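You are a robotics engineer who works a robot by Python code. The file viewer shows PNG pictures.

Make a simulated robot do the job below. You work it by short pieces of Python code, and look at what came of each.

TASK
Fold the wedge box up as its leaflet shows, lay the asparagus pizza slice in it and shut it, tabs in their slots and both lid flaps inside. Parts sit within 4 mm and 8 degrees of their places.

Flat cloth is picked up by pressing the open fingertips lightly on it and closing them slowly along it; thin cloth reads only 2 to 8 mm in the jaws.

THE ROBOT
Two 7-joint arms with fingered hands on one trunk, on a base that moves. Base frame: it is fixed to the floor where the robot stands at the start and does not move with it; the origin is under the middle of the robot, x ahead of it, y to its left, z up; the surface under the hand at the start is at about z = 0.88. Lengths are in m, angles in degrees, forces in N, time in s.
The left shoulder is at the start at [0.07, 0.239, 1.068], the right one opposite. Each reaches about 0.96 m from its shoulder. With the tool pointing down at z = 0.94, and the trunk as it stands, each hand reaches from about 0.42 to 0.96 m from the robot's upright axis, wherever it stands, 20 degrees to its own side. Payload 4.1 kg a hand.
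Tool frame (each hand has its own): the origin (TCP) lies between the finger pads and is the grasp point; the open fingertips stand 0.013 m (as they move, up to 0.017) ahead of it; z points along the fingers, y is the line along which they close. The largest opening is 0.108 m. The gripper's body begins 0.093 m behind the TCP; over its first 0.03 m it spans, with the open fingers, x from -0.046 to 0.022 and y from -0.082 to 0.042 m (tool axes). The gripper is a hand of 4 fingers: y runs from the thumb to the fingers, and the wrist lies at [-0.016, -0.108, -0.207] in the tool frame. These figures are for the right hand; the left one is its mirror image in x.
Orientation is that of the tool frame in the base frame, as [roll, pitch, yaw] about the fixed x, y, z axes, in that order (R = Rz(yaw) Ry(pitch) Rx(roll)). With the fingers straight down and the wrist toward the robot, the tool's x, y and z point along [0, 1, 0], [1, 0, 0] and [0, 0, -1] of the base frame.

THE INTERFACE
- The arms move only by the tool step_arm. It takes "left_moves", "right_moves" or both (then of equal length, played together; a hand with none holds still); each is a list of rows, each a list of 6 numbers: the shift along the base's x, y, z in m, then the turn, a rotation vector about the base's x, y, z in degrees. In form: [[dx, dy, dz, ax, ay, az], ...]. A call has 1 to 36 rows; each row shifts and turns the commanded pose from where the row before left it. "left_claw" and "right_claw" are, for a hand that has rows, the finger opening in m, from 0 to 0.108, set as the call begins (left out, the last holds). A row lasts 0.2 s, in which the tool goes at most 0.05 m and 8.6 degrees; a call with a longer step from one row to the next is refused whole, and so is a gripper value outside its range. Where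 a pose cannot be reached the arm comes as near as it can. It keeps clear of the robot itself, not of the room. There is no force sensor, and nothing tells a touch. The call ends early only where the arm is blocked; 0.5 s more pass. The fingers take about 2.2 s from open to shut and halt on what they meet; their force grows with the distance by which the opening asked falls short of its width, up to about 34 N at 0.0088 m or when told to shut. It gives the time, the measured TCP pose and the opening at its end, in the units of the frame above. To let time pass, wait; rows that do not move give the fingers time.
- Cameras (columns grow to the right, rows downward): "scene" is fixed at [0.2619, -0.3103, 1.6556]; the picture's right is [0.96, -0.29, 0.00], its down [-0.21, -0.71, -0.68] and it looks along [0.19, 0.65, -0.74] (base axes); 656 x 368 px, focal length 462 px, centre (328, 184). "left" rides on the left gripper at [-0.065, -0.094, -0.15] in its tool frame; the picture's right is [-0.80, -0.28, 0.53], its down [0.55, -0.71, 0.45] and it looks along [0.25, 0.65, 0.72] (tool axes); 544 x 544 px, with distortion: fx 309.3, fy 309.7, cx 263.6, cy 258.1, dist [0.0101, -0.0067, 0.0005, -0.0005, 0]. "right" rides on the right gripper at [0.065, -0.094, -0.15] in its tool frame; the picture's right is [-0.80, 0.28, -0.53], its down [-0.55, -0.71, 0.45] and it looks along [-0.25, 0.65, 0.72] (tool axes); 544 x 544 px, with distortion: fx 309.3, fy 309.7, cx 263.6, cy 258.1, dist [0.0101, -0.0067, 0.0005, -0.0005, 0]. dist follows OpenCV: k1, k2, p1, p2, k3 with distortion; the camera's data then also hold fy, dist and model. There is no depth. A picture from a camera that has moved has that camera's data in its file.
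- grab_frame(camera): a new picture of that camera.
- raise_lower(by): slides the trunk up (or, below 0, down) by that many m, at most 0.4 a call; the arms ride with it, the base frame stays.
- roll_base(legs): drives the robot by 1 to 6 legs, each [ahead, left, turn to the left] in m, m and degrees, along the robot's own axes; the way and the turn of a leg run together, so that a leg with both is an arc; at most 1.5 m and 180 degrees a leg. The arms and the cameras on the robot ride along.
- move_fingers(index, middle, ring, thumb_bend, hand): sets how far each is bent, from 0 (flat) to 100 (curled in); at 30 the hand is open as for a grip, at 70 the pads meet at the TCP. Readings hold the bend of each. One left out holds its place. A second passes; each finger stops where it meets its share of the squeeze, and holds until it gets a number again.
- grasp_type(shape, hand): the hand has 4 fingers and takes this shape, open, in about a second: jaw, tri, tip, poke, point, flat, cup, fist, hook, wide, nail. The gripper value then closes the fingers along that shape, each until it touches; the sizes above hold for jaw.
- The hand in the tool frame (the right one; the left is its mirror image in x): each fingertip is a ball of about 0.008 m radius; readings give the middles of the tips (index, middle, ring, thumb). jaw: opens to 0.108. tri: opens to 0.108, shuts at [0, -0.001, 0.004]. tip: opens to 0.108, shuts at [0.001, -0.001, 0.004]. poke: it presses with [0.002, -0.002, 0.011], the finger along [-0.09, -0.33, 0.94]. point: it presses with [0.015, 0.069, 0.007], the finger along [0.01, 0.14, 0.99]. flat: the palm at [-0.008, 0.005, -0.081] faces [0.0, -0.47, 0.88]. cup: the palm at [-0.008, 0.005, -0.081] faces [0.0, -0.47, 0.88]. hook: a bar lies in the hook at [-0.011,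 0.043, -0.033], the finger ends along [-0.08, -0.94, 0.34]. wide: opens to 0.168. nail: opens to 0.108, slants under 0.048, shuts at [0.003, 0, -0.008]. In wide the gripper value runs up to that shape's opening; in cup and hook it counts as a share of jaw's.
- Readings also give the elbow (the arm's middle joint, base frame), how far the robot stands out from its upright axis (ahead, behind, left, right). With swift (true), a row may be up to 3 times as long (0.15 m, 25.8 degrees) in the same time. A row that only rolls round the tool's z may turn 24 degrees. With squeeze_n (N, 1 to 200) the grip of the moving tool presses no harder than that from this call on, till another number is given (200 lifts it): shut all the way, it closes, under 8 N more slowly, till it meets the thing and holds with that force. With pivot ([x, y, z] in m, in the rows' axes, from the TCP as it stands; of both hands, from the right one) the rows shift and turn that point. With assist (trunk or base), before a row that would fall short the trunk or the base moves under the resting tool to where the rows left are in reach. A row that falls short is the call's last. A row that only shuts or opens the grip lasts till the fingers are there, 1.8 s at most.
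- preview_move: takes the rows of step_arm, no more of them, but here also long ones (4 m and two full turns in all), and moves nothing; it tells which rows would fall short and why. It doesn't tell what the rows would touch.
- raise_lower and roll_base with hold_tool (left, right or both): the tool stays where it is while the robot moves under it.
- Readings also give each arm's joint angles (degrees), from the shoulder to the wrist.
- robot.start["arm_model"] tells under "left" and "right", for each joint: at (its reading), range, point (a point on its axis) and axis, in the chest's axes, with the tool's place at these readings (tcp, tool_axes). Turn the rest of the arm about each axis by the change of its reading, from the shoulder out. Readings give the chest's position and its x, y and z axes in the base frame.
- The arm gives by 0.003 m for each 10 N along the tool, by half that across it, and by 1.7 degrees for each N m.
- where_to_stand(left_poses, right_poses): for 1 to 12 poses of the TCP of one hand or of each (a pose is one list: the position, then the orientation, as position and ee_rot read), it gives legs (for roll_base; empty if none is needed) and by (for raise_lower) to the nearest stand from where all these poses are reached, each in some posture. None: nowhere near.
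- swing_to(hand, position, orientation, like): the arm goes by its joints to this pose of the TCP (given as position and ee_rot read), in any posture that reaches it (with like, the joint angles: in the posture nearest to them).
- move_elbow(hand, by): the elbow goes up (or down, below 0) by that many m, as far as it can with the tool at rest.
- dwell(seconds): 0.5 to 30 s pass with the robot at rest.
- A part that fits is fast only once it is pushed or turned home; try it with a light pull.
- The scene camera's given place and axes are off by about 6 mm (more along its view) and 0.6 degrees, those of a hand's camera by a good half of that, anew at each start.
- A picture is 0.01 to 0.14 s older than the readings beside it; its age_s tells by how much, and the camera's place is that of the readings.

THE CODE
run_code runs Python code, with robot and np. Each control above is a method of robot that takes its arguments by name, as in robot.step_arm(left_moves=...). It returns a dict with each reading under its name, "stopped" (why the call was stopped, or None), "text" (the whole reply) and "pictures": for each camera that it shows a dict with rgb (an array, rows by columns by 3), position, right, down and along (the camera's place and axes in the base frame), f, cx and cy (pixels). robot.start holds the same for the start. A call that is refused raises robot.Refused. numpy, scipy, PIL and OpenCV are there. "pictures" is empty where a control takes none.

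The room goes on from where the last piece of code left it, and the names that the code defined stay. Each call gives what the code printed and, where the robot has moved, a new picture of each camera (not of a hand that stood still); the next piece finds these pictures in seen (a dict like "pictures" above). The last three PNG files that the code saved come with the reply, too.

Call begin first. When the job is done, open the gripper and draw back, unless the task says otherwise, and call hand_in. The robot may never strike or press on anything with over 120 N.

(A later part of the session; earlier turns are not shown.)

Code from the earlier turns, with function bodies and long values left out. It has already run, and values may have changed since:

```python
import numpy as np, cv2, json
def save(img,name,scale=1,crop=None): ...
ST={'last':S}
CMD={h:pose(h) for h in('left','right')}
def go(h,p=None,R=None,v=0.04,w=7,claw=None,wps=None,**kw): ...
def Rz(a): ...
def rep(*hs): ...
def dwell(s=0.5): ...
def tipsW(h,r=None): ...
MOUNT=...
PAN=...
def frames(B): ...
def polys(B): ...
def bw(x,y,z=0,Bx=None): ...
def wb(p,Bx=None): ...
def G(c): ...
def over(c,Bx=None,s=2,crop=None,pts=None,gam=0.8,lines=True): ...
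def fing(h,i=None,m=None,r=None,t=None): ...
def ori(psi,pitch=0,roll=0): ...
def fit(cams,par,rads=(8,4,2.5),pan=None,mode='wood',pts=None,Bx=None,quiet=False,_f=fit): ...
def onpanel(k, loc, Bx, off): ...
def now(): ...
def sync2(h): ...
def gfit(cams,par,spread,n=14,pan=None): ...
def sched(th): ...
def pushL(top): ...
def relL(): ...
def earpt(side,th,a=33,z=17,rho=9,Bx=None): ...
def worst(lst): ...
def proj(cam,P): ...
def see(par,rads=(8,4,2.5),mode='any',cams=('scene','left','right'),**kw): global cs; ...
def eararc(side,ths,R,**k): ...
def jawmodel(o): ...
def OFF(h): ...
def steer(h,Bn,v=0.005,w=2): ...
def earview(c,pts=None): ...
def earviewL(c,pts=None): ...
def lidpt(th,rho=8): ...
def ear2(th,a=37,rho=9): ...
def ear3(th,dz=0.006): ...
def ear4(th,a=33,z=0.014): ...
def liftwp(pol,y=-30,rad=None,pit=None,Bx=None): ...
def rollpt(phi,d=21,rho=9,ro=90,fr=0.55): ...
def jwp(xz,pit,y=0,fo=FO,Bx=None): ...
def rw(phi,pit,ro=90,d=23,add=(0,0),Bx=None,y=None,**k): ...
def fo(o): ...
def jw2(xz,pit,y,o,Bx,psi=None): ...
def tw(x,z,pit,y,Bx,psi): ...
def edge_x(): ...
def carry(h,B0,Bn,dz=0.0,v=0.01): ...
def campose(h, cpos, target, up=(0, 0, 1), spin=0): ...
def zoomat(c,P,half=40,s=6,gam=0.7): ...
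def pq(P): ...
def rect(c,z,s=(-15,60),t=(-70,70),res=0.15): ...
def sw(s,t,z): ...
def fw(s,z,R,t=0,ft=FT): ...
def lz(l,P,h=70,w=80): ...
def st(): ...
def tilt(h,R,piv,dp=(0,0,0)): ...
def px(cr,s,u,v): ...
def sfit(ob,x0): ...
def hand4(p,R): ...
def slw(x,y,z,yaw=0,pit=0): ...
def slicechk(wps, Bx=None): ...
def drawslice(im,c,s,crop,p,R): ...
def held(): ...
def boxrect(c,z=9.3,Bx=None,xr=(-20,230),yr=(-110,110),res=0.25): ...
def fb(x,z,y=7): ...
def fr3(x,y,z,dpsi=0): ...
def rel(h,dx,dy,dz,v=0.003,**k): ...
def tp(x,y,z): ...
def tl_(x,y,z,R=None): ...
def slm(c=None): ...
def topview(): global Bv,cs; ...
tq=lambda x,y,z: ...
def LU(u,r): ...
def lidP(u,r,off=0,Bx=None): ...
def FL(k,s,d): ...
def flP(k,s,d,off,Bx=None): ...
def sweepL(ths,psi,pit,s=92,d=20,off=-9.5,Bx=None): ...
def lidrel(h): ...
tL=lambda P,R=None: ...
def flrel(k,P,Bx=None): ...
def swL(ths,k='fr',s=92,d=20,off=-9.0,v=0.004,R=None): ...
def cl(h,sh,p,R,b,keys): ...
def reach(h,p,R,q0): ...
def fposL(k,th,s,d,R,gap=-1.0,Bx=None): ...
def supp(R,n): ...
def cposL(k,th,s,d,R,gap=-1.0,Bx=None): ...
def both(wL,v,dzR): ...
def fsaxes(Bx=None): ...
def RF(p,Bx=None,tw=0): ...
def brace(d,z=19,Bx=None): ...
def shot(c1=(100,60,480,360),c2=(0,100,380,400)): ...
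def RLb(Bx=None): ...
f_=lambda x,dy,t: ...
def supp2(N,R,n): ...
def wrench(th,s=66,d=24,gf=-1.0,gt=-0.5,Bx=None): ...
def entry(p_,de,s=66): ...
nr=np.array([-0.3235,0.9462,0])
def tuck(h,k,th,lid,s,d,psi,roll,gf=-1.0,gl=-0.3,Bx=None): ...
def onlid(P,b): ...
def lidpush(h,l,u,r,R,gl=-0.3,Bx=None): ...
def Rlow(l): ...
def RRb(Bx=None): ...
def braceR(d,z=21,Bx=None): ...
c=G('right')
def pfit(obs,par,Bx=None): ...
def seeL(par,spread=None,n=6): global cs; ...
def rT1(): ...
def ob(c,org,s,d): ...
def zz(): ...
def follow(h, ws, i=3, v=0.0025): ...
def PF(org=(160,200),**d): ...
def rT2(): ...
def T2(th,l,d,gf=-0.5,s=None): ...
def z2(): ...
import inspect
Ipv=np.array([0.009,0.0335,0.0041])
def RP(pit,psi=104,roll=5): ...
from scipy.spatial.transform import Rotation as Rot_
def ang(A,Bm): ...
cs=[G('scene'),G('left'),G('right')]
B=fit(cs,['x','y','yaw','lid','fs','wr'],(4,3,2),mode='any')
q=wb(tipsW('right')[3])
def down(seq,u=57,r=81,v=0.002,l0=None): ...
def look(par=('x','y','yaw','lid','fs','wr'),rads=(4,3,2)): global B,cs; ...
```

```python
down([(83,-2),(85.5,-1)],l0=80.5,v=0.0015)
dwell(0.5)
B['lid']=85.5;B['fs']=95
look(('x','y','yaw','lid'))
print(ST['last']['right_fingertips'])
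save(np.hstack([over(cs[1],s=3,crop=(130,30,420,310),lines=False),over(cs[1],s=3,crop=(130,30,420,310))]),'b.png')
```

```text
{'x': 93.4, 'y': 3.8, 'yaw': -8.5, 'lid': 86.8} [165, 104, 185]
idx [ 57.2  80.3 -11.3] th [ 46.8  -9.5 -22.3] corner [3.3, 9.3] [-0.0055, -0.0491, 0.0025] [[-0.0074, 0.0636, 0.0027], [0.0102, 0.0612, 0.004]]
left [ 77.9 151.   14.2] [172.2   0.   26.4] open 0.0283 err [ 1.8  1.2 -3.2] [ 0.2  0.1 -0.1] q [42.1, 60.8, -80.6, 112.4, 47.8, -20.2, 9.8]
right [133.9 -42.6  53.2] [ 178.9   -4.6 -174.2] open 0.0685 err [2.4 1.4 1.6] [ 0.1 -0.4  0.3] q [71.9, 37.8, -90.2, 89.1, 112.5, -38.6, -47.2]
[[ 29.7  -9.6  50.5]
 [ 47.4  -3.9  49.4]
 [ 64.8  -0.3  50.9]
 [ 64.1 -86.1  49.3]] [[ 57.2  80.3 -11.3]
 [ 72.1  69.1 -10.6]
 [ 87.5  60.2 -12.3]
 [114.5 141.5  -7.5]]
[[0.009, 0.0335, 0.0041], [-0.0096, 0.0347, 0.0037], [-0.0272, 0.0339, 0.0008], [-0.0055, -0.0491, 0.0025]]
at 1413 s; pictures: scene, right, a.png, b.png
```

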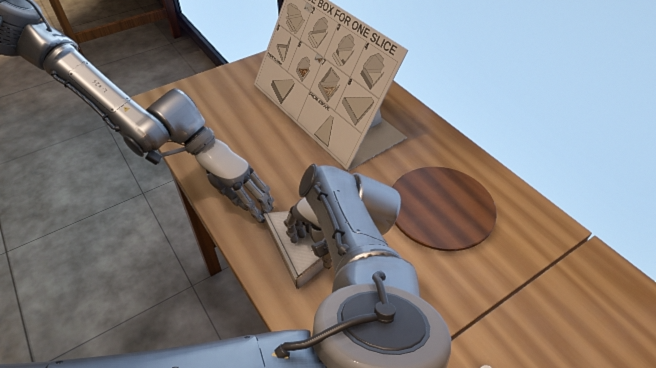

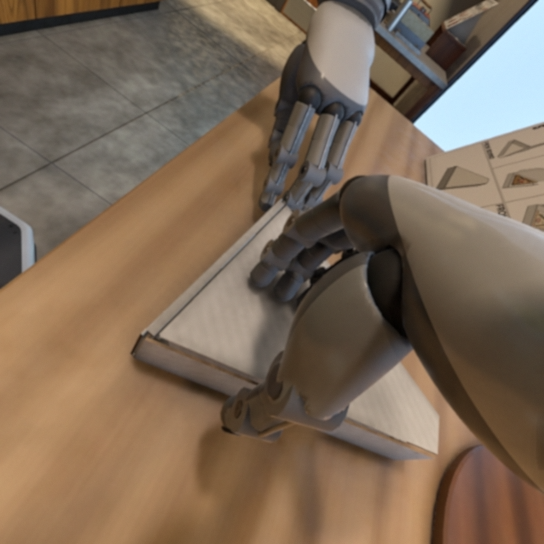

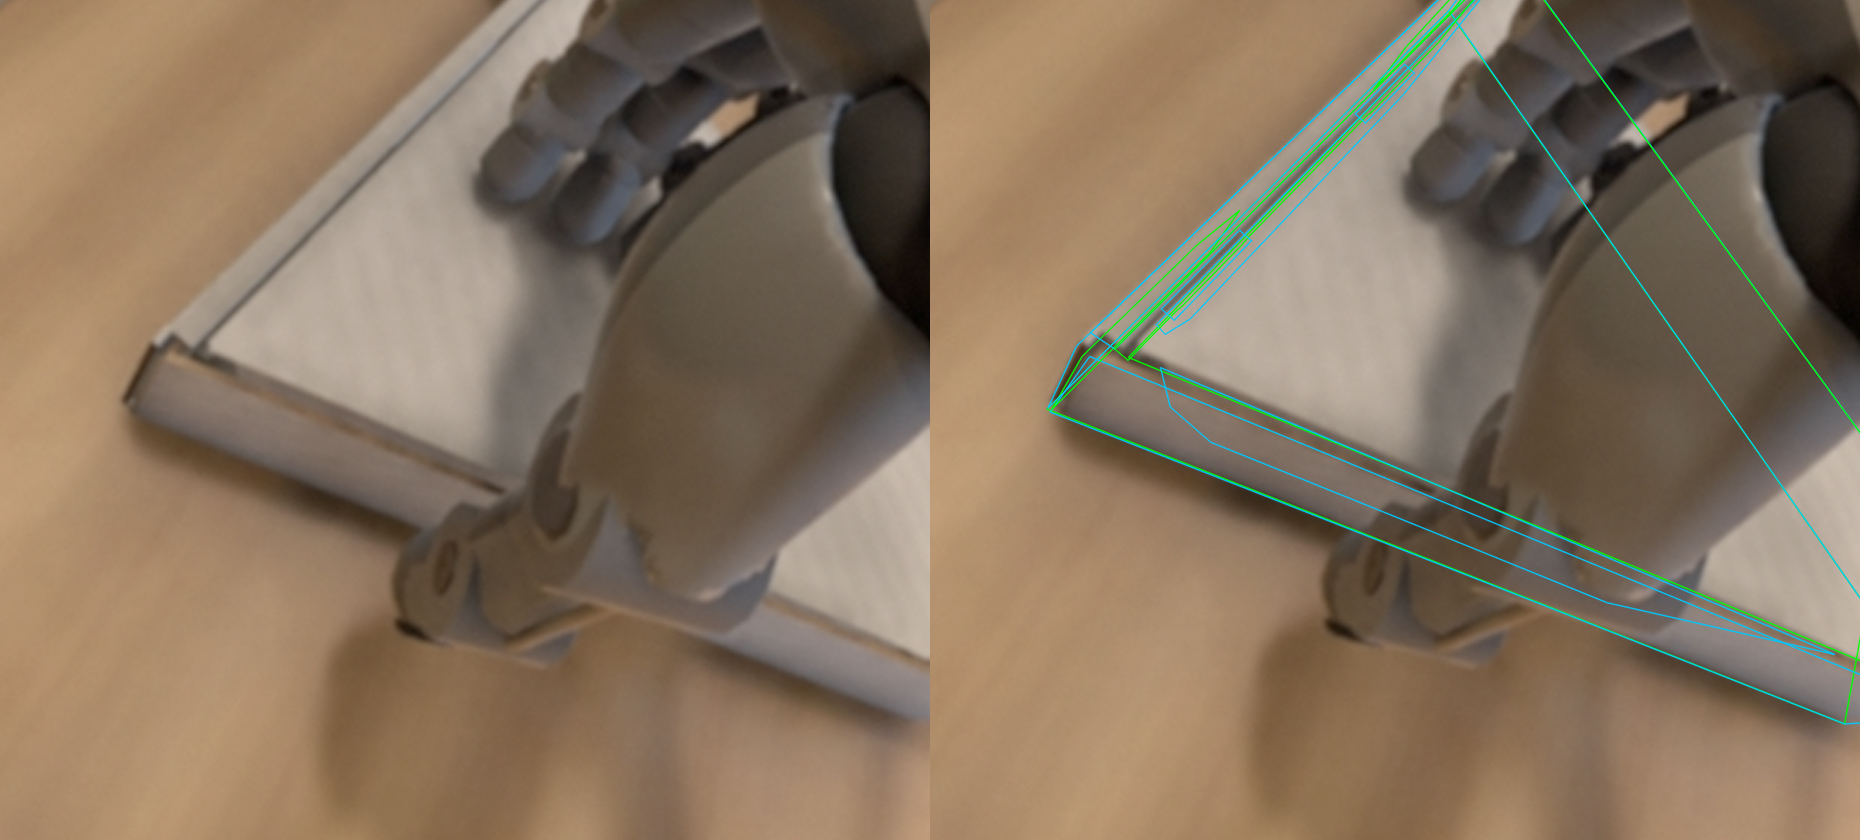

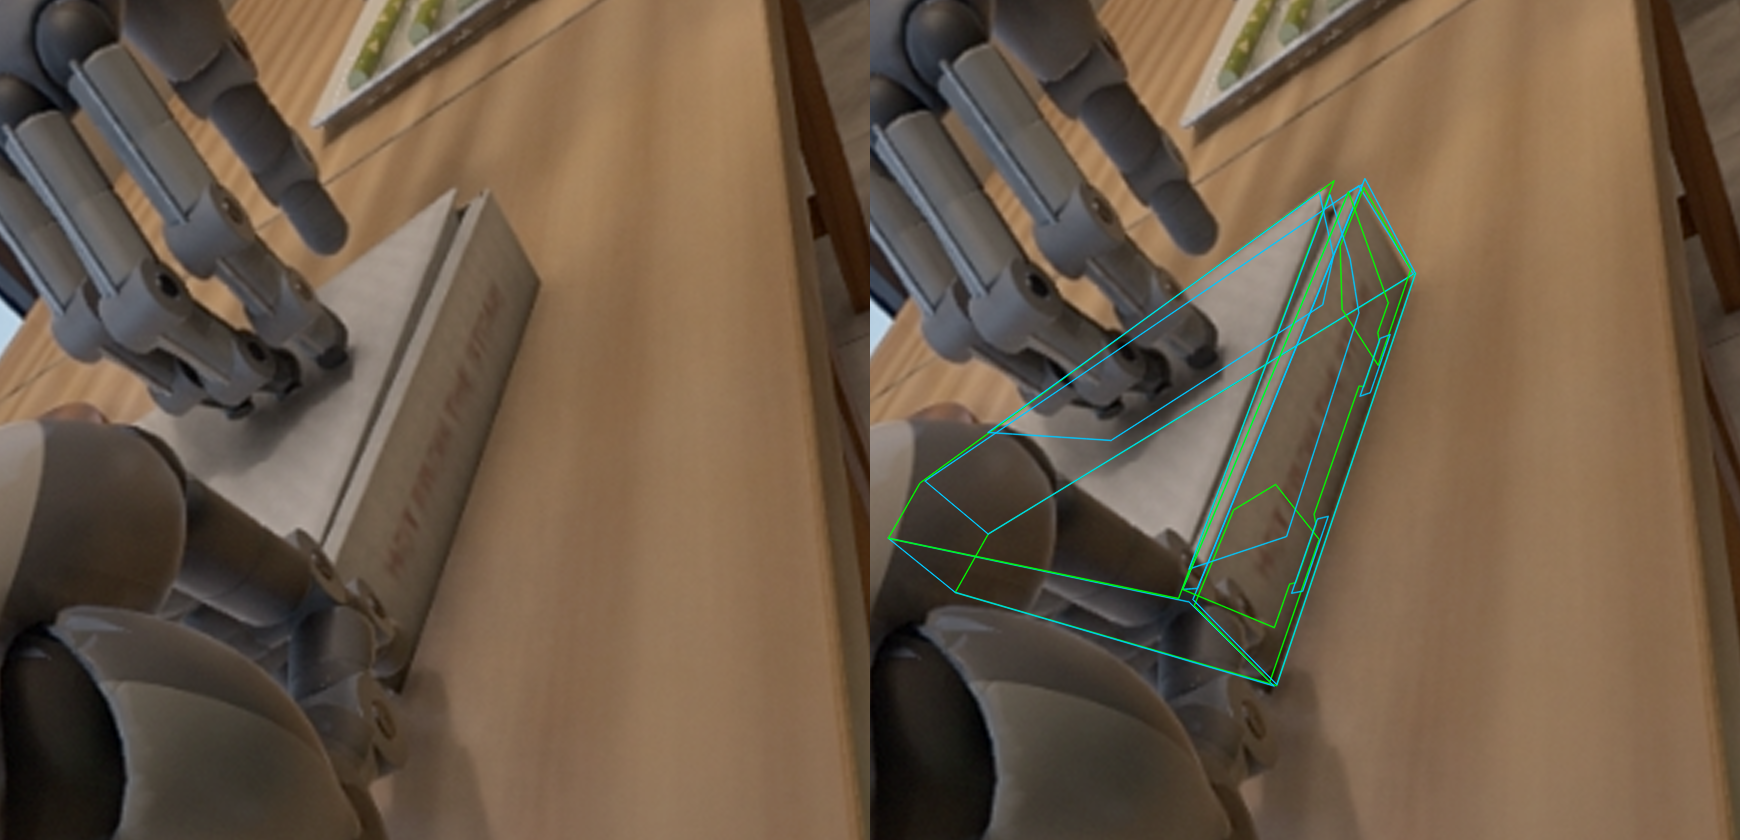

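```python
down([(88.5,-0.5),(90,0)],l0=86.5,v=0.0012)
dwell(0.5)
B['lid']=90;B['fs']=93;B['fr']=92
look(('x','y','yaw','lid'),(3,2))
print(ST['last']['right_fingertips'])
save(np.hstack([over(cs[1],s=3,crop=(130,30,420,310),lines=False),over(cs[1],s=3,crop=(130,30,420,310))]),'b.png')
```

```text
{'x': 94.4, 'y': 3.6, 'yaw': -8.7, 'lid': 89.4} [145, 112, 194]
idx [57.1 80.4 -9. ] th [ 46.9 -11.1 -22.6] corner [3.2, 5.8] [-0.0055, -0.0491, 0.0025] [[-0.0074, 0.0636, 0.0027], [0.0102, 0.0612, 0.004]]
left [ 77.9 151.   14.3] [172.2   0.   26.4] open 0.0283 err [ 1.8  1.2 -3.1] [ 0.2  0.1 -0.1] q [42.1, 60.8, -80.6, 112.4, 47.9, -20.1, 9.8]
right [134.4 -43.3  48.1] [-179.8   -4.5 -174.3] open 0.0685 err [3.2 1.2 0.9] [-0.1 -0.5  0.2] q [72.2, 37.3, -91.2, 89.1, 111.4, -38.4, -46.0]
[[ 29.4 -10.2  44.6]
 [ 47.   -5.2  43.2]
 [ 64.5  -0.8  45.1]
 [ 64.1 -86.6  45.3]] [[ 57.1  80.4  -9. ]
 [ 72.2  70.   -7.4]
 [ 87.3  60.1  -9.2]
 [114.6 141.5  -9.9]]
[[0.009, 0.0335, 0.0041], [-0.0094, 0.034, 0.0041], [-0.0272, 0.0339, 0.0008], [-0.0055, -0.0491, 0.0025]]
at 1415 s; pictures: scene, right, a.png, b.png
```

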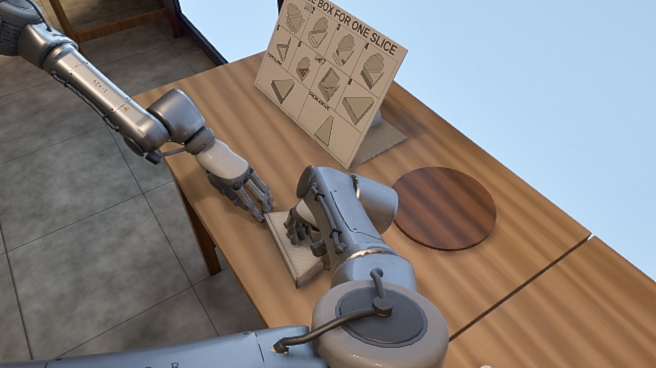

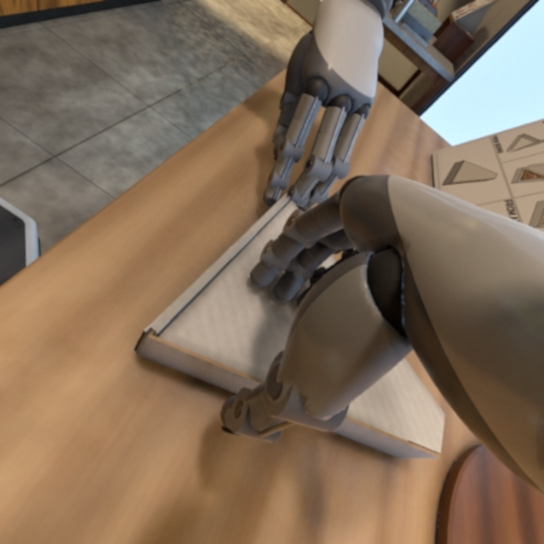

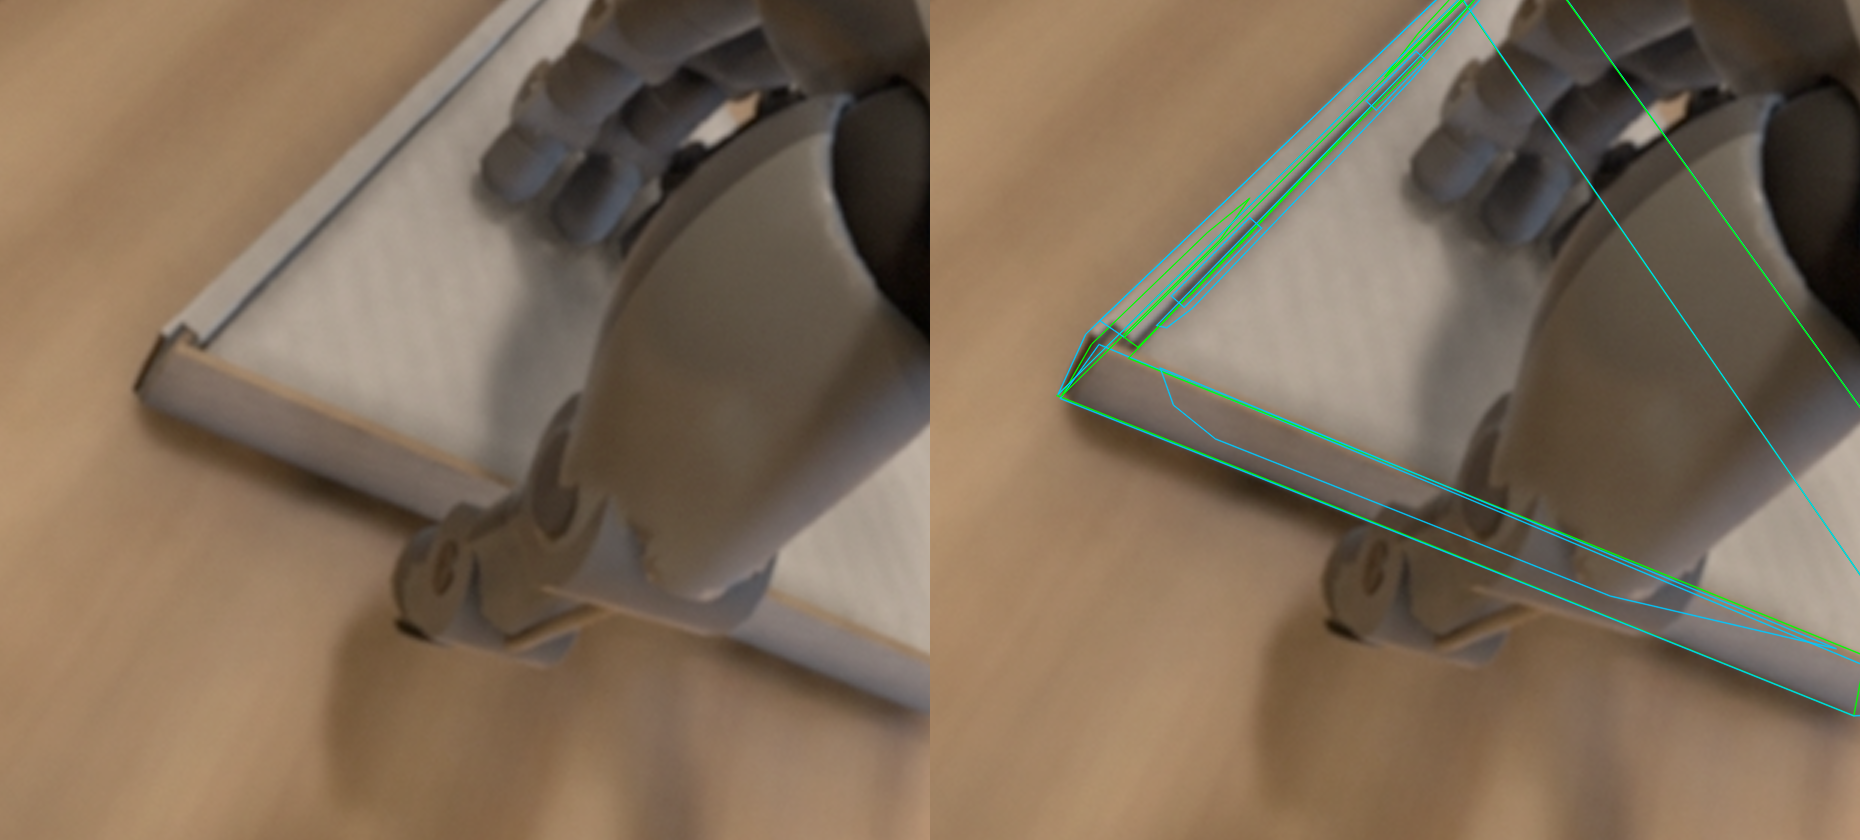

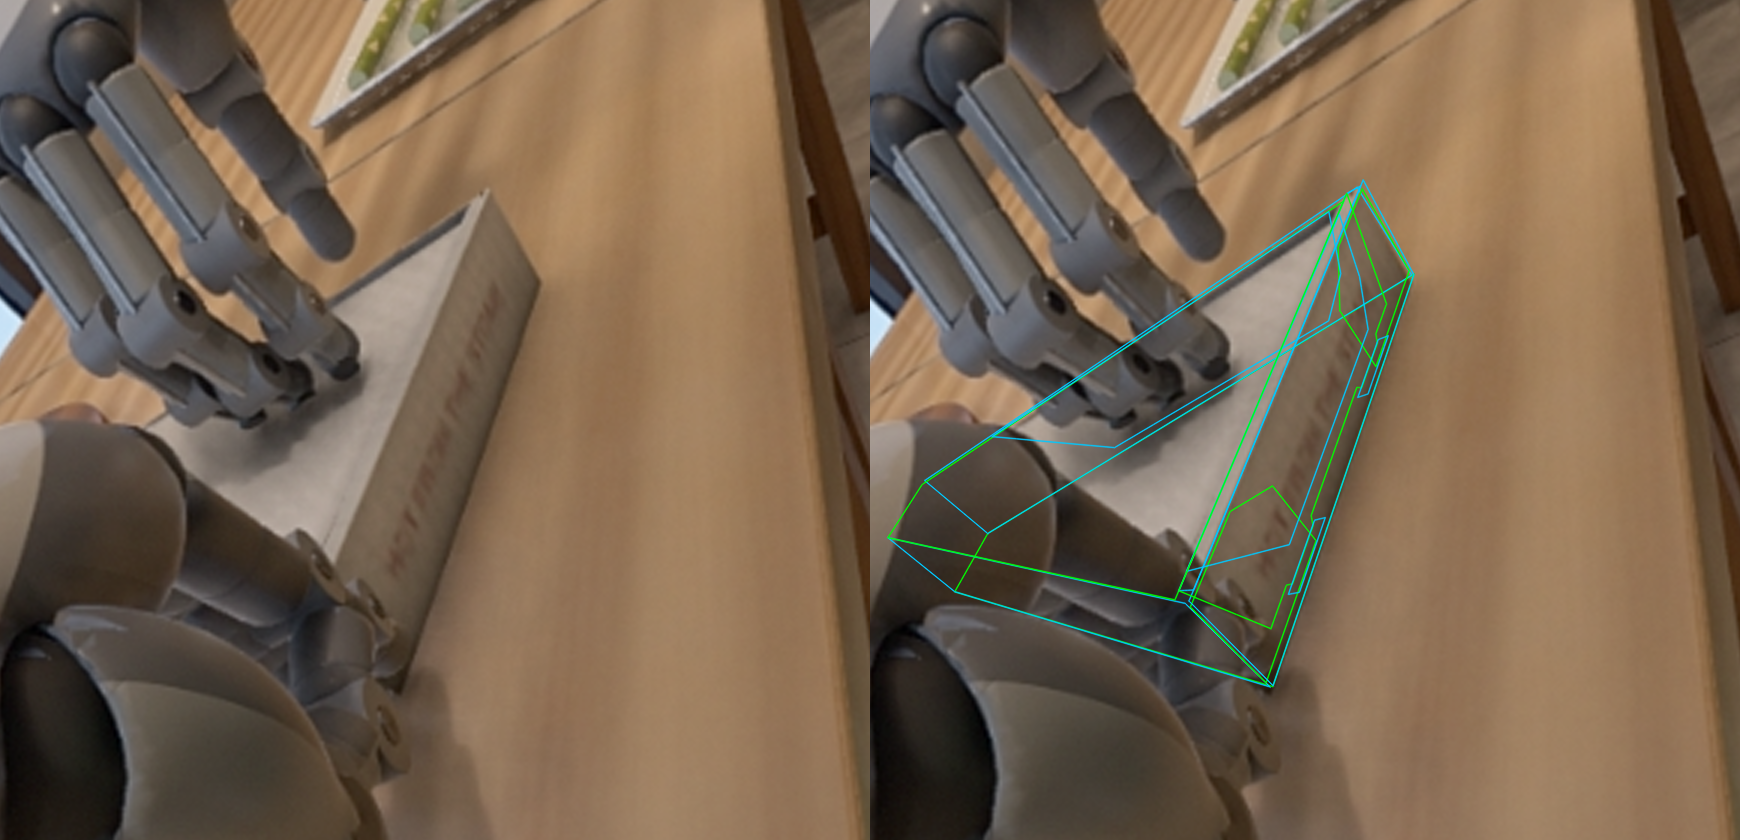

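```python
def z3():
    save(np.hstack([over(cs[1],s=4,crop=(190,70,340,240),lines=False),over(cs[2],s=4,crop=(120,270,320,440),lines=False)]),'b.png')
dwell(2)
rel('right',0,0,5) if False else go('right',CMD['right'][0]+[0,0,0.005],CMD['right'][1],v=0.001)
dwell(1.5)
look(('x','y','yaw','lid'),(3,2));z3()
```

```text
{'x': 94.2, 'y': 4.9, 'yaw': -8.7, 'lid': 89.1} [152, 103, 196]
idx [ 56.9  82.7 -12.1] th [ 45.3 -14.  -24. ] corner [3.1, 6.2] [-0.0055, -0.0491, 0.0025] [[-0.0074, 0.0636, 0.0027], [0.0102, 0.0612, 0.004]]
left [ 77.9 151.   14.2] [172.2   0.   26.4] open 0.0283 err [ 1.8  1.2 -3.2] [ 0.2  0.1 -0.1] q [42.2, 61.0, -80.5, 112.7, 47.9, -20.3, 9.8]
right [133.1 -43.8  51.6] [-179.7   -4.6 -174.3] open 0.0685 err [ 1.9  0.6 -0.6] [-0.3 -0.4  0.2] q [73.6, 37.6, -92.2, 89.7, 112.5, -37.9, -45.8]
[[ 28.4 -12.2  48.1]
 [ 46.1  -7.2  46.6]
 [ 63.5  -2.8  48.4]
 [ 63.1 -88.6  48.9]] [[ 56.9  82.7 -12.1]
 [ 72.   72.2 -10.5]
 [ 87.1  62.4 -12.3]
 [114.4 143.7 -12.8]]
at 1420 s; pictures: scene, right, a.png, b.png
```

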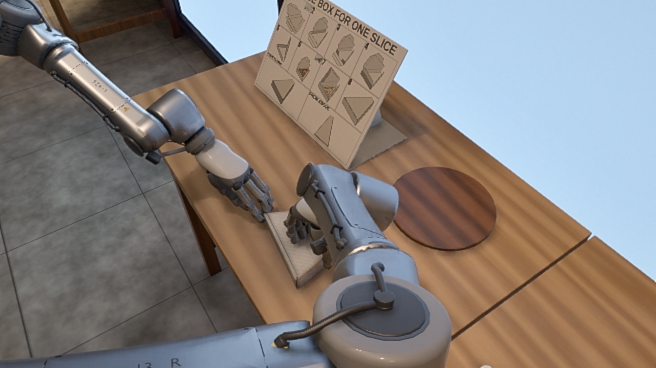

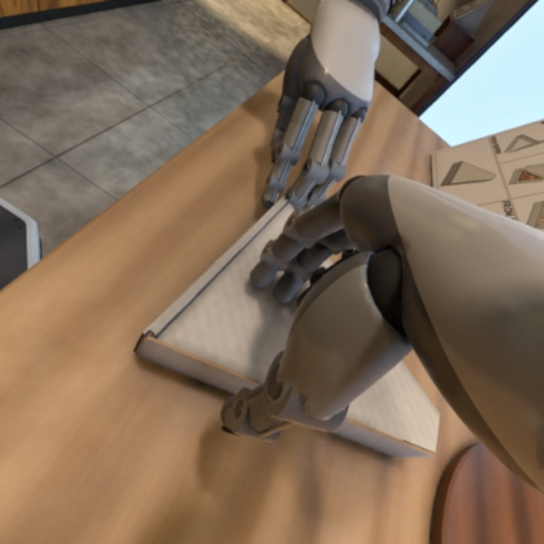

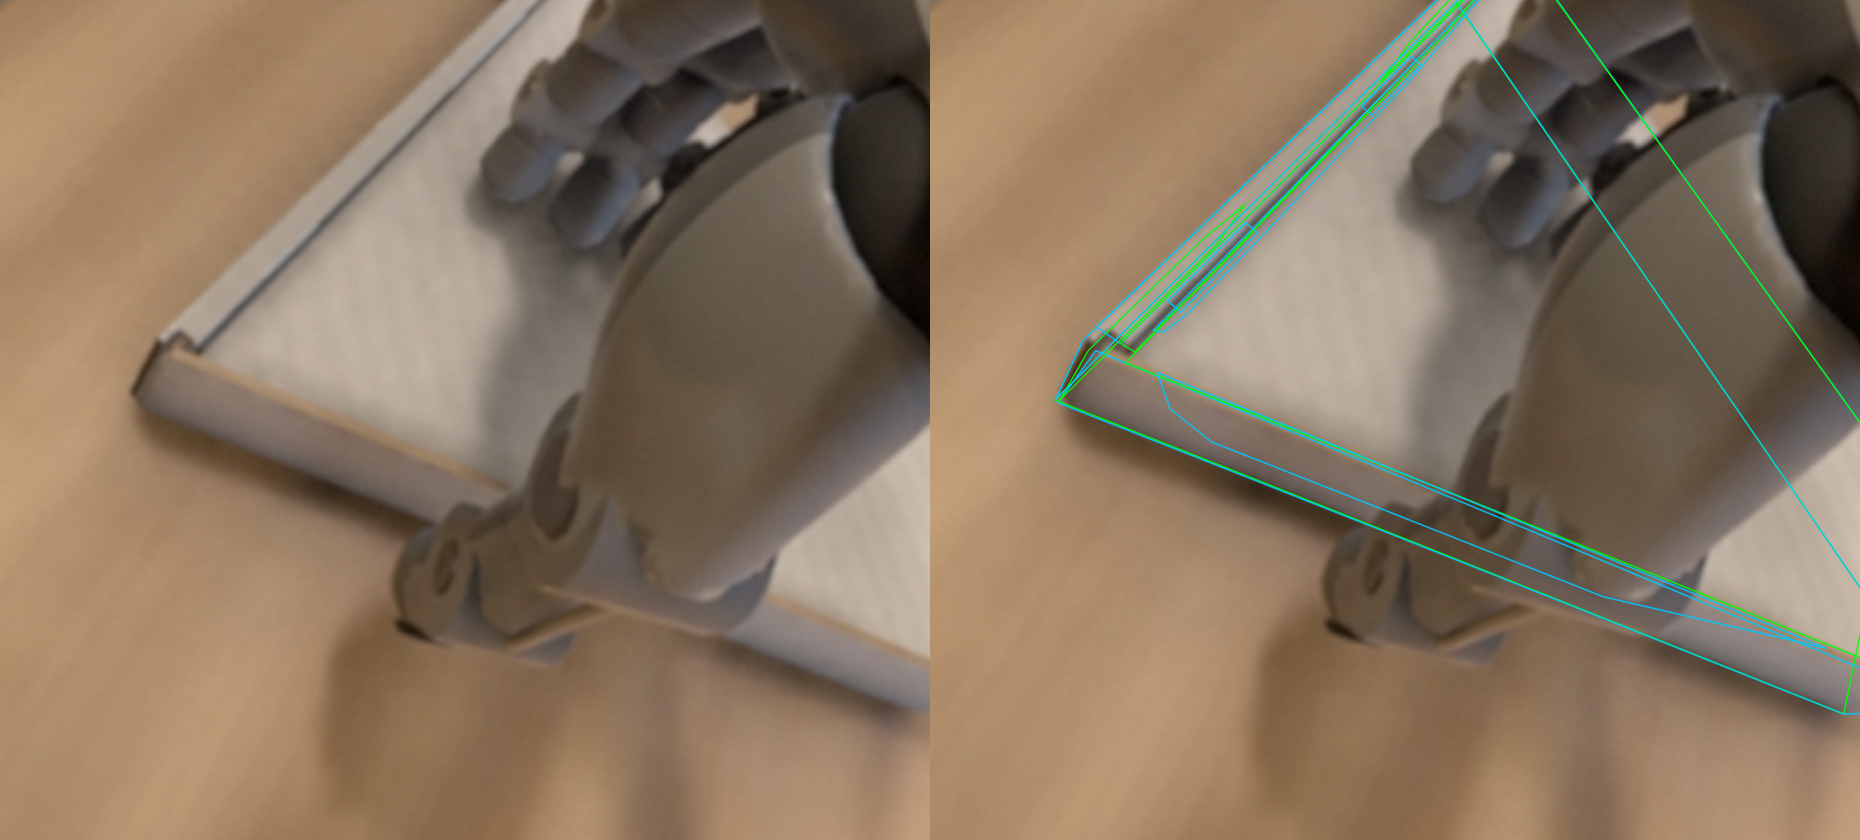

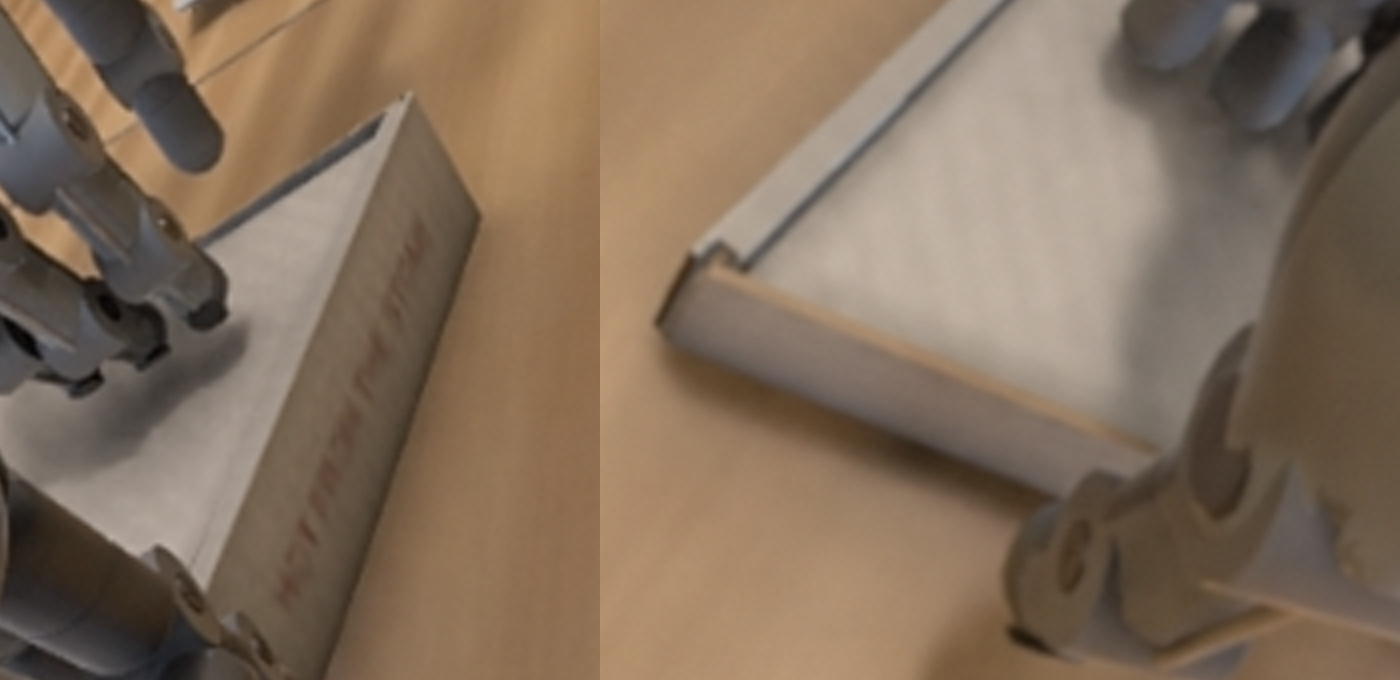

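```python
L0=cs[1]
go('right',CMD['right'][0]+[0,0,0.03],CMD['right'][1],v=0.01)
dwell(1)
L1=G('left');R1=G('right')
dwell(20)
cs=[G('scene'),G('left'),G('right')]
save(np.hstack([over(c,s=8,crop=(225,80,300,170),lines=False) for c in(L0,L1,cs[1])]),'a.png')
save(np.hstack([over(c,s=5,crop=(110,300,290,440),lines=False) for c in(R1,cs[2])]),'b.png')
print(now())
```

```text
1441.6
at 1442 s; pictures: scene, right, a.png, b.png
```

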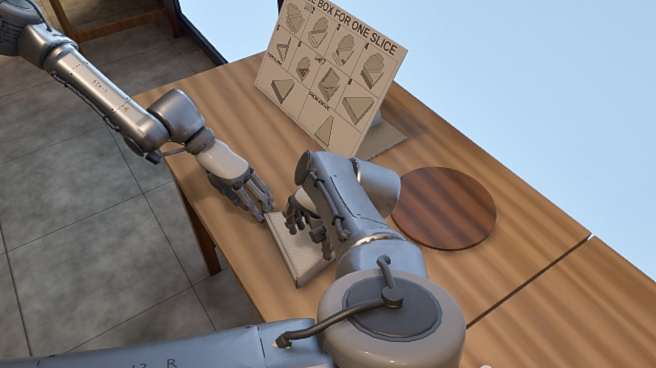

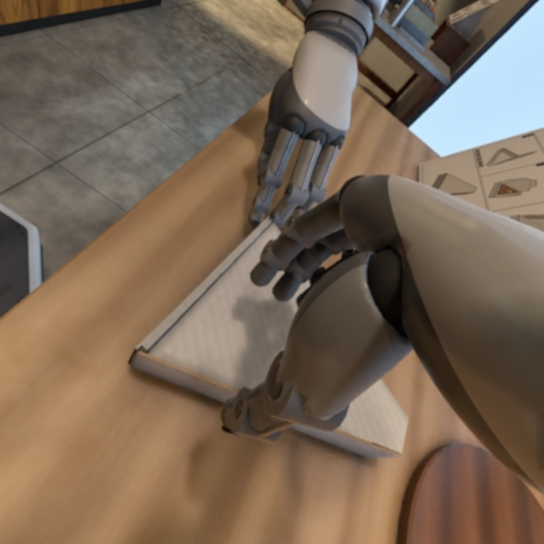

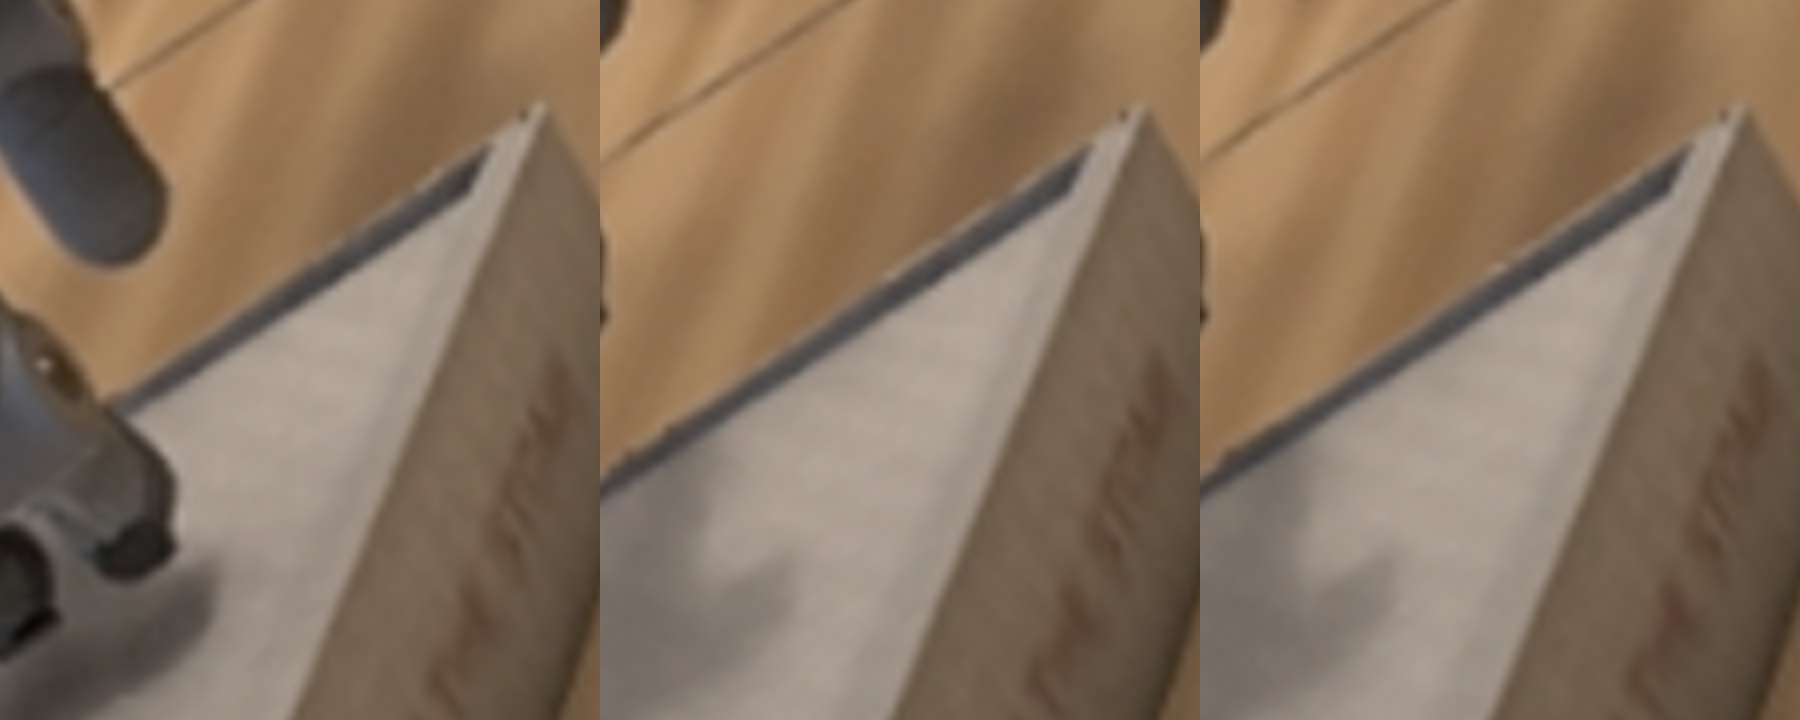

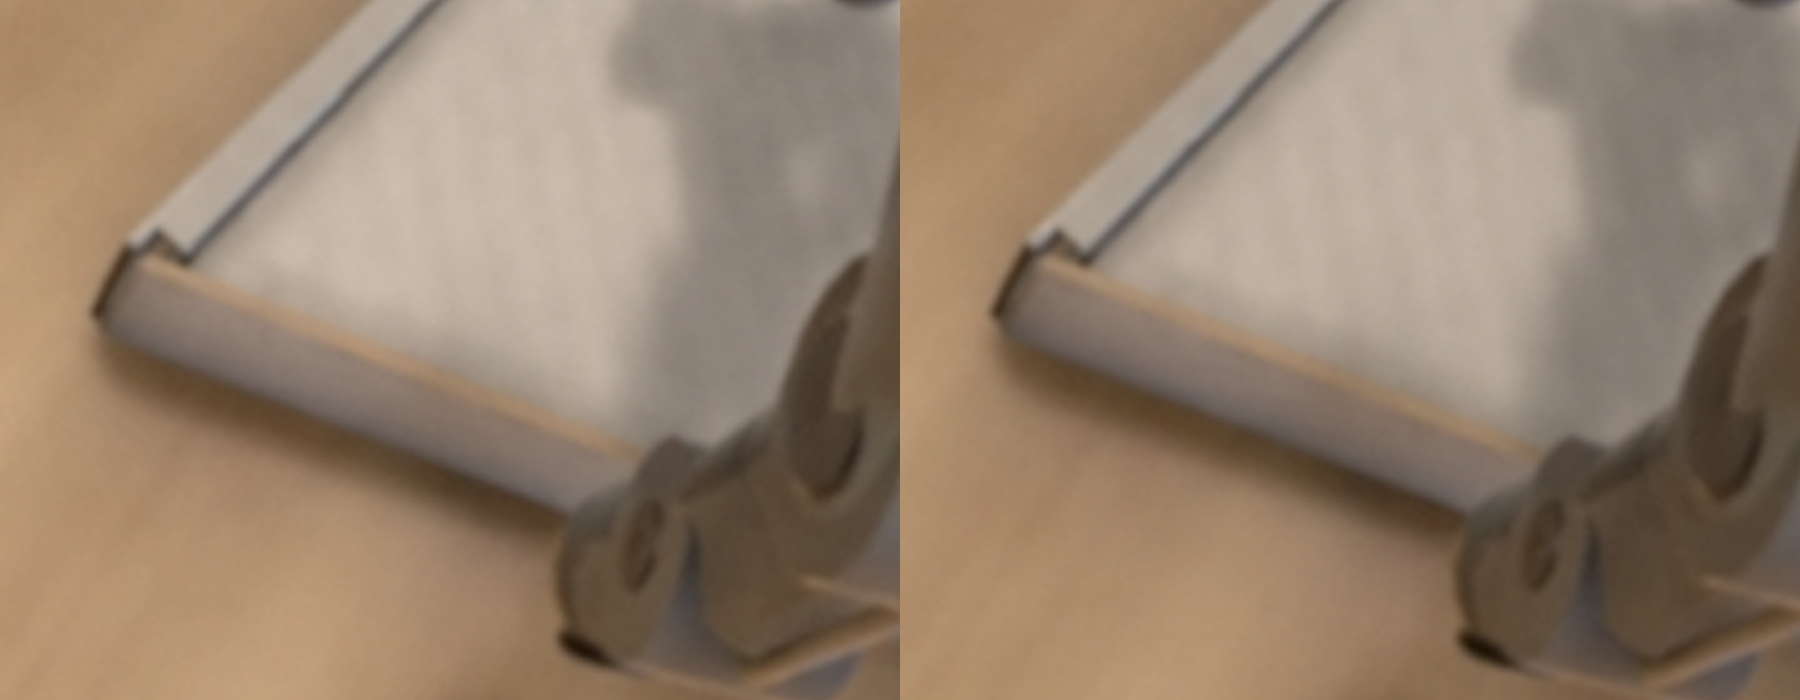

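```python
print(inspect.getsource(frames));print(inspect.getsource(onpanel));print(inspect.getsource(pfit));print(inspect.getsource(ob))
for k,v in PAN.items(): print(k,v[0],np.round(np.array(v[1])*1000,1).tolist(),v[2:] )
c=cs[1]
def P2(P): return proj(c,np.atleast_2d(P))[0]
for l in(89,90,91,92,93):
    b=dict(B,lid=l);print(l,np.round(wb(lidP(63,152,-0.85,b)),1),np.round(wb(lidP(59,156,-0.85,b)),1),np.round(wb(lidP(189,55,-0.85,b)),1),np.round(wb(flP('fs',20,30.3,0,b)),1))
print(np.round(wb(c['position']),0))
```

```text
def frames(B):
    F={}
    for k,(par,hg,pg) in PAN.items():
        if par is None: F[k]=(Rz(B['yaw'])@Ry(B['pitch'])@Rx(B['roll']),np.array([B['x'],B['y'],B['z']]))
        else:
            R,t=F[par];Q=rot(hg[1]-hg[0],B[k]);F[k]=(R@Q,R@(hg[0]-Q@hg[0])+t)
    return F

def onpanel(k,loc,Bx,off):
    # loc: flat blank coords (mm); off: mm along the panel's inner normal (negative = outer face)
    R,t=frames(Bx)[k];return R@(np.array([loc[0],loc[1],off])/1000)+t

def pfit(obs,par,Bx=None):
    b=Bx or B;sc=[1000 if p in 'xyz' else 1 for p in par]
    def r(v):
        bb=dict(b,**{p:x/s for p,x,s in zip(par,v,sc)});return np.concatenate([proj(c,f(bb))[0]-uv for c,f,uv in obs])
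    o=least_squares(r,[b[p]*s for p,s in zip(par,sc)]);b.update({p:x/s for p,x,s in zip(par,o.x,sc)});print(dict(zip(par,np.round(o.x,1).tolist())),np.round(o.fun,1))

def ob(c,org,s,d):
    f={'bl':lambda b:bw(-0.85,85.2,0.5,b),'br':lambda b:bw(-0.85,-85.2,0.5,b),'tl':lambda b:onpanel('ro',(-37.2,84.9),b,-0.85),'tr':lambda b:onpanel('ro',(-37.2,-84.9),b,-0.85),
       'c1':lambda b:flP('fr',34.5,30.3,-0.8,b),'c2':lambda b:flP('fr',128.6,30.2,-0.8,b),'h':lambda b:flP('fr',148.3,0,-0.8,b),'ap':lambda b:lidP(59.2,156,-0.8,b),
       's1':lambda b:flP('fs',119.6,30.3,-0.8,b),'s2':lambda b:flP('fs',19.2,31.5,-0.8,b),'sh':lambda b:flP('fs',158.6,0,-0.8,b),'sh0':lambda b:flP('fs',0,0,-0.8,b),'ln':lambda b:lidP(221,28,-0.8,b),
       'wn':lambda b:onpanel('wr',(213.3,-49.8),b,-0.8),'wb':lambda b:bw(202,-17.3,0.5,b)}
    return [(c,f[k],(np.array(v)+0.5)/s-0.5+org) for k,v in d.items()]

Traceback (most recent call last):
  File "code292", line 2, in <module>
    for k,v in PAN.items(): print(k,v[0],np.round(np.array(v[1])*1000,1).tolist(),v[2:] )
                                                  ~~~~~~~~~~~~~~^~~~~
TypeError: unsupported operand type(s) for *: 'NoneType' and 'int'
at 1442 s; pictures: none, as the robot has not moved
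```

```python
for k,v in PAN.items(): print(k,v[0],np.round(np.array(v[2])[:,:2]*1000,1).tolist())
c=cs[1]
def P2(P): return proj(c,np.atleast_2d(P))[0]
for l in(89,90,91,92,93):
    b=dict(B,lid=l);print(l,np.round(wb(lidP(63,152,-0.85,b)),1),np.round(wb(lidP(59,156,-0.85,b)),1),np.round(wb(lidP(189,55,-0.85,b)),1),np.round(wb(flP('fs',20,30.3,0,b)),1))
print(np.round(wb(c['position']),0))
print([np.round(wb(p),1).tolist() for p in polys(B)['wr']],[np.round(wb(p),1).tolist() for p in polys(B)['wl']])
```

```text
base None [[0.0, 85.2], [0.0, -85.2], [201.9, -16.5], [201.9, 16.5]]
wr base [[0.9, -85.2], [13.5, -118.5], [213.3, -49.8], [201.9, -16.5]]
er wr [[1.5, -87.0], [-44.4, -103.2], [-36.9, -124.5], [-16.8, -127.8], [12.0, -117.6]]
wl base [[0.9, 85.2], [201.9, 16.5], [213.3, 50.1], [13.2, 118.5]]
el wl [[1.5, 87.0], [12.0, 117.6], [-16.8, 127.8], [-37.2, 124.5], [-44.4, 103.2]]
lid wl [[17.7, 117.3], [213.3, 50.1], [231.3, 73.5], [119.7, 246.9]]
fs lid [[122.4, 241.8], [209.4, 109.2], [213.3, 158.4], [159.3, 243.0], [142.5, 246.6]]
fr lid [[114.6, 241.2], [95.4, 246.0], [78.6, 244.2], [20.7, 170.1], [23.4, 124.2]]
ro base [[0.0, 84.9], [-36.6, 84.9], [-36.6, -84.9], [0.0, -84.9]]
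rs ro [[-36.6, 81.6], [-41.7, 81.0], [-41.7, -81.0], [-36.6, -81.6]]
ri rs [[-41.7, 81.0], [-75.6, 67.8], [-75.6, 52.8], [-77.7, 50.7], [-77.7, 29.1], [-75.6, 27.0], [-75.6, -27.3], [-77.7, -29.4], [-77.7, -51.0], [-75.6, -53.1], [-75.6, -68.4], [-41.7, -81.0]]
89 [ 11.8 -79.8  37.1] [  6.8 -82.3  37.1] [162.4 -28.8  37.5] [ 30.8 -72.    6. ]
90 [ 11.8 -79.8  34.4] [  6.8 -82.3  34.3] [162.4 -28.8  36.6] [ 31.  -71.5   3.6]
91 [ 11.9 -79.7  31.8] [  6.8 -82.2  31.6] [162.4 -28.8  35.6] [ 31.2 -70.9   1.2]
92 [ 11.9 -79.7  29.1] [  6.8 -82.1  28.9] [162.5 -28.7  34.7] [ 31.4 -70.3  -1.2]
93 [ 12.  -79.5  26.5] [  6.9 -82.   26.2] [162.5 -28.7  33.7] [ 31.6 -69.7  -3.6]
[-151.  197.  151.]
[[0.9, -85.2, 0.7], [1.7, -84.3, 36.3], [201.6, -16.0, 36.5], [201.9, -16.5, 1.3]] [[0.9, 85.2, 0.4], [201.9, 16.5, 1.3], [201.5, 16.0, 36.7], [1.4, 84.4, 35.8]]
at 1442 s; pictures: none, as the robot has not moved
```

```python
from scipy.ndimage import map_coordinates
def band(c,b,ts=(0.1,0.2,0.3,0.4)):
    g=c['rgb'].astype(float);out=[]
    for t in ts:
        A=onpanel('wr',(13.5+t*199.8,-118.5+t*68.7),b,0.85);A2=onpanel('wr',(13.5+(t+.02)*199.8,-118.5+(t+.02)*68.7),b,0.85)
        a=proj(c,A[None])[0];e=proj(c,A2[None])[0]-a;e/=np.linalg.norm(e);n=np.array([-e[1],e[0]])
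        if n@(proj(c,bw(60,0,36,b)[None])[0]-a)<0:n=-n
        pred=[]
        for l in(89,90,91,92):
            bb=dict(b,lid=l);q=proj(c,np.array([lidP(59+(221-59)*s,156+(28-156)*s,-0.85,bb) for s in np.linspace(0,1,200)]))
            k=np.argmin(np.abs((q-a)@e));pred.append(round(float((q[k]-a)@n),1))
        ss=np.arange(-6,12.1,1.0)
        prof=np.mean([[map_coordinates(g[...,ch],[(a[1]+ss*n[1]+o*e[1]),(a[0]+ss*n[0]+o*e[0])],order=1) for ch in range(3)] for o in(-2,-1,0,1,2)],0)
        print(t,np.round(a),'pred',pred);print('  R',np.round(prof[0]).astype(int));print('  B',np.round(prof[2]).astype(int))
band(cs[1],B,(0.1,0.2,0.3,0.45,0.6))
```

```text
0.1 [273. 105.] pred [-1.0, 1.6, 4.2, 6.8]
  R [107 106 105 105 104 109 112  85  65  60  93 140 154 158 157 154 151 148 145]
  B [ 52  50  50  50  51  60  76  67  59  56  81 118 127 129 128 126 124 120 117]
0.2 [256. 117.] pred [-0.9, 1.4, 3.7, 5.9]
  R [118 118 118 119 120 120 109  81  64  66 104 137 147 150 153 155 157 159 159]
  B [ 54  53  54  55  59  66  70  63  59  62  91 115 120 122 124 127 129 130 130]
0.3 [240. 128.] pred [-0.8, 1.2, 3.2, 5.2]
  R [139 142 144 144 144 140 124  86  63  75 114 135 143 146 149 151 152 153 152]
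  B [ 68  70  71  72  73  77  79  64  55  68  99 112 117 119 121 123 124 125 125]
0.45 [217. 144.] pred [-0.8, 0.9, 2.5, 4.1]
  R [143 142 141 139 137 135 125  86  60  77 102 109 110 109 107 106 104 102 100]
  B [73 72 72 71 70 74 77 58 47 66 87 90 90 89 88 87 85 83 82]
0.6 [196. 158.] pred [-0.7, 0.6, 1.8, 3.1]
  R [167 165 162 160 155 152 142  99  73 100 115 117 117 118 119 119 120 120 119]
  B [91 90 88 86 83 84 87 64 53 83 96 96 97 97 98 98 99 99 99]
at 1442 s; pictures: none, as the robot has not moved
```

```python
print(MOUNT)
p,R=CMD['left']
b5=brace(5,22);b25=brace(25,22);b55=brace(55,60)
print(np.round((b5[0]-p)*1000,1),ang(b5[1],R))
go('left',wps=[(p+b25[0]-b5[0],R)],v=0.01)
go('left',wps=[(p+b55[0]-b5[0],R)],v=0.03)
dwell(0.5)
cs=[G('scene'),G('left'),G('right')]
B=fit(cs,['x','y','yaw'],(3,2),mode='any');rep()
save(np.hstack([over(cs[1],s=1.7),over(cs[2],s=1.7)]),'b.png')
```

```text
{'right': (array([ 0.065, -0.094, -0.15 ]), array([[-0.7978, -0.5492, -0.2489],
       [ 0.2832, -0.7057,  0.6495],
       [-0.5323,  0.4476,  0.7185]])), 'left': (array([-0.065, -0.094, -0.15 ]), array([[-0.7978,  0.5492,  0.2489],
       [-0.2832, -0.7057,  0.6495],
       [ 0.5323,  0.4476,  0.7185]]))}
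[ 0.4 -0.3 -0. ] 0.1813609055705616
{'x': 93.1, 'y': 4.7, 'yaw': -8.8} [174, 159, 199]
left [ 56.1 195.   52.8] [172.2   0.   26.3] open 0.0283 err [ 2.5  0.8 -2.6] [ 0.2  0.1 -0.2] q [44.2, 71.0, -82.5, 120.0, 52.3, -17.4, 7.6]
right [132.  -43.9  82.3] [-179.6   -4.6 -174.3] open 0.0685 err [0.8 0.5 0.1] [-0.4 -0.4  0.2] q [75.8, 39.8, -91.4, 93.1, 112.4, -38.9, -43.1]
at 1444 s; pictures: scene, left, b.png
```

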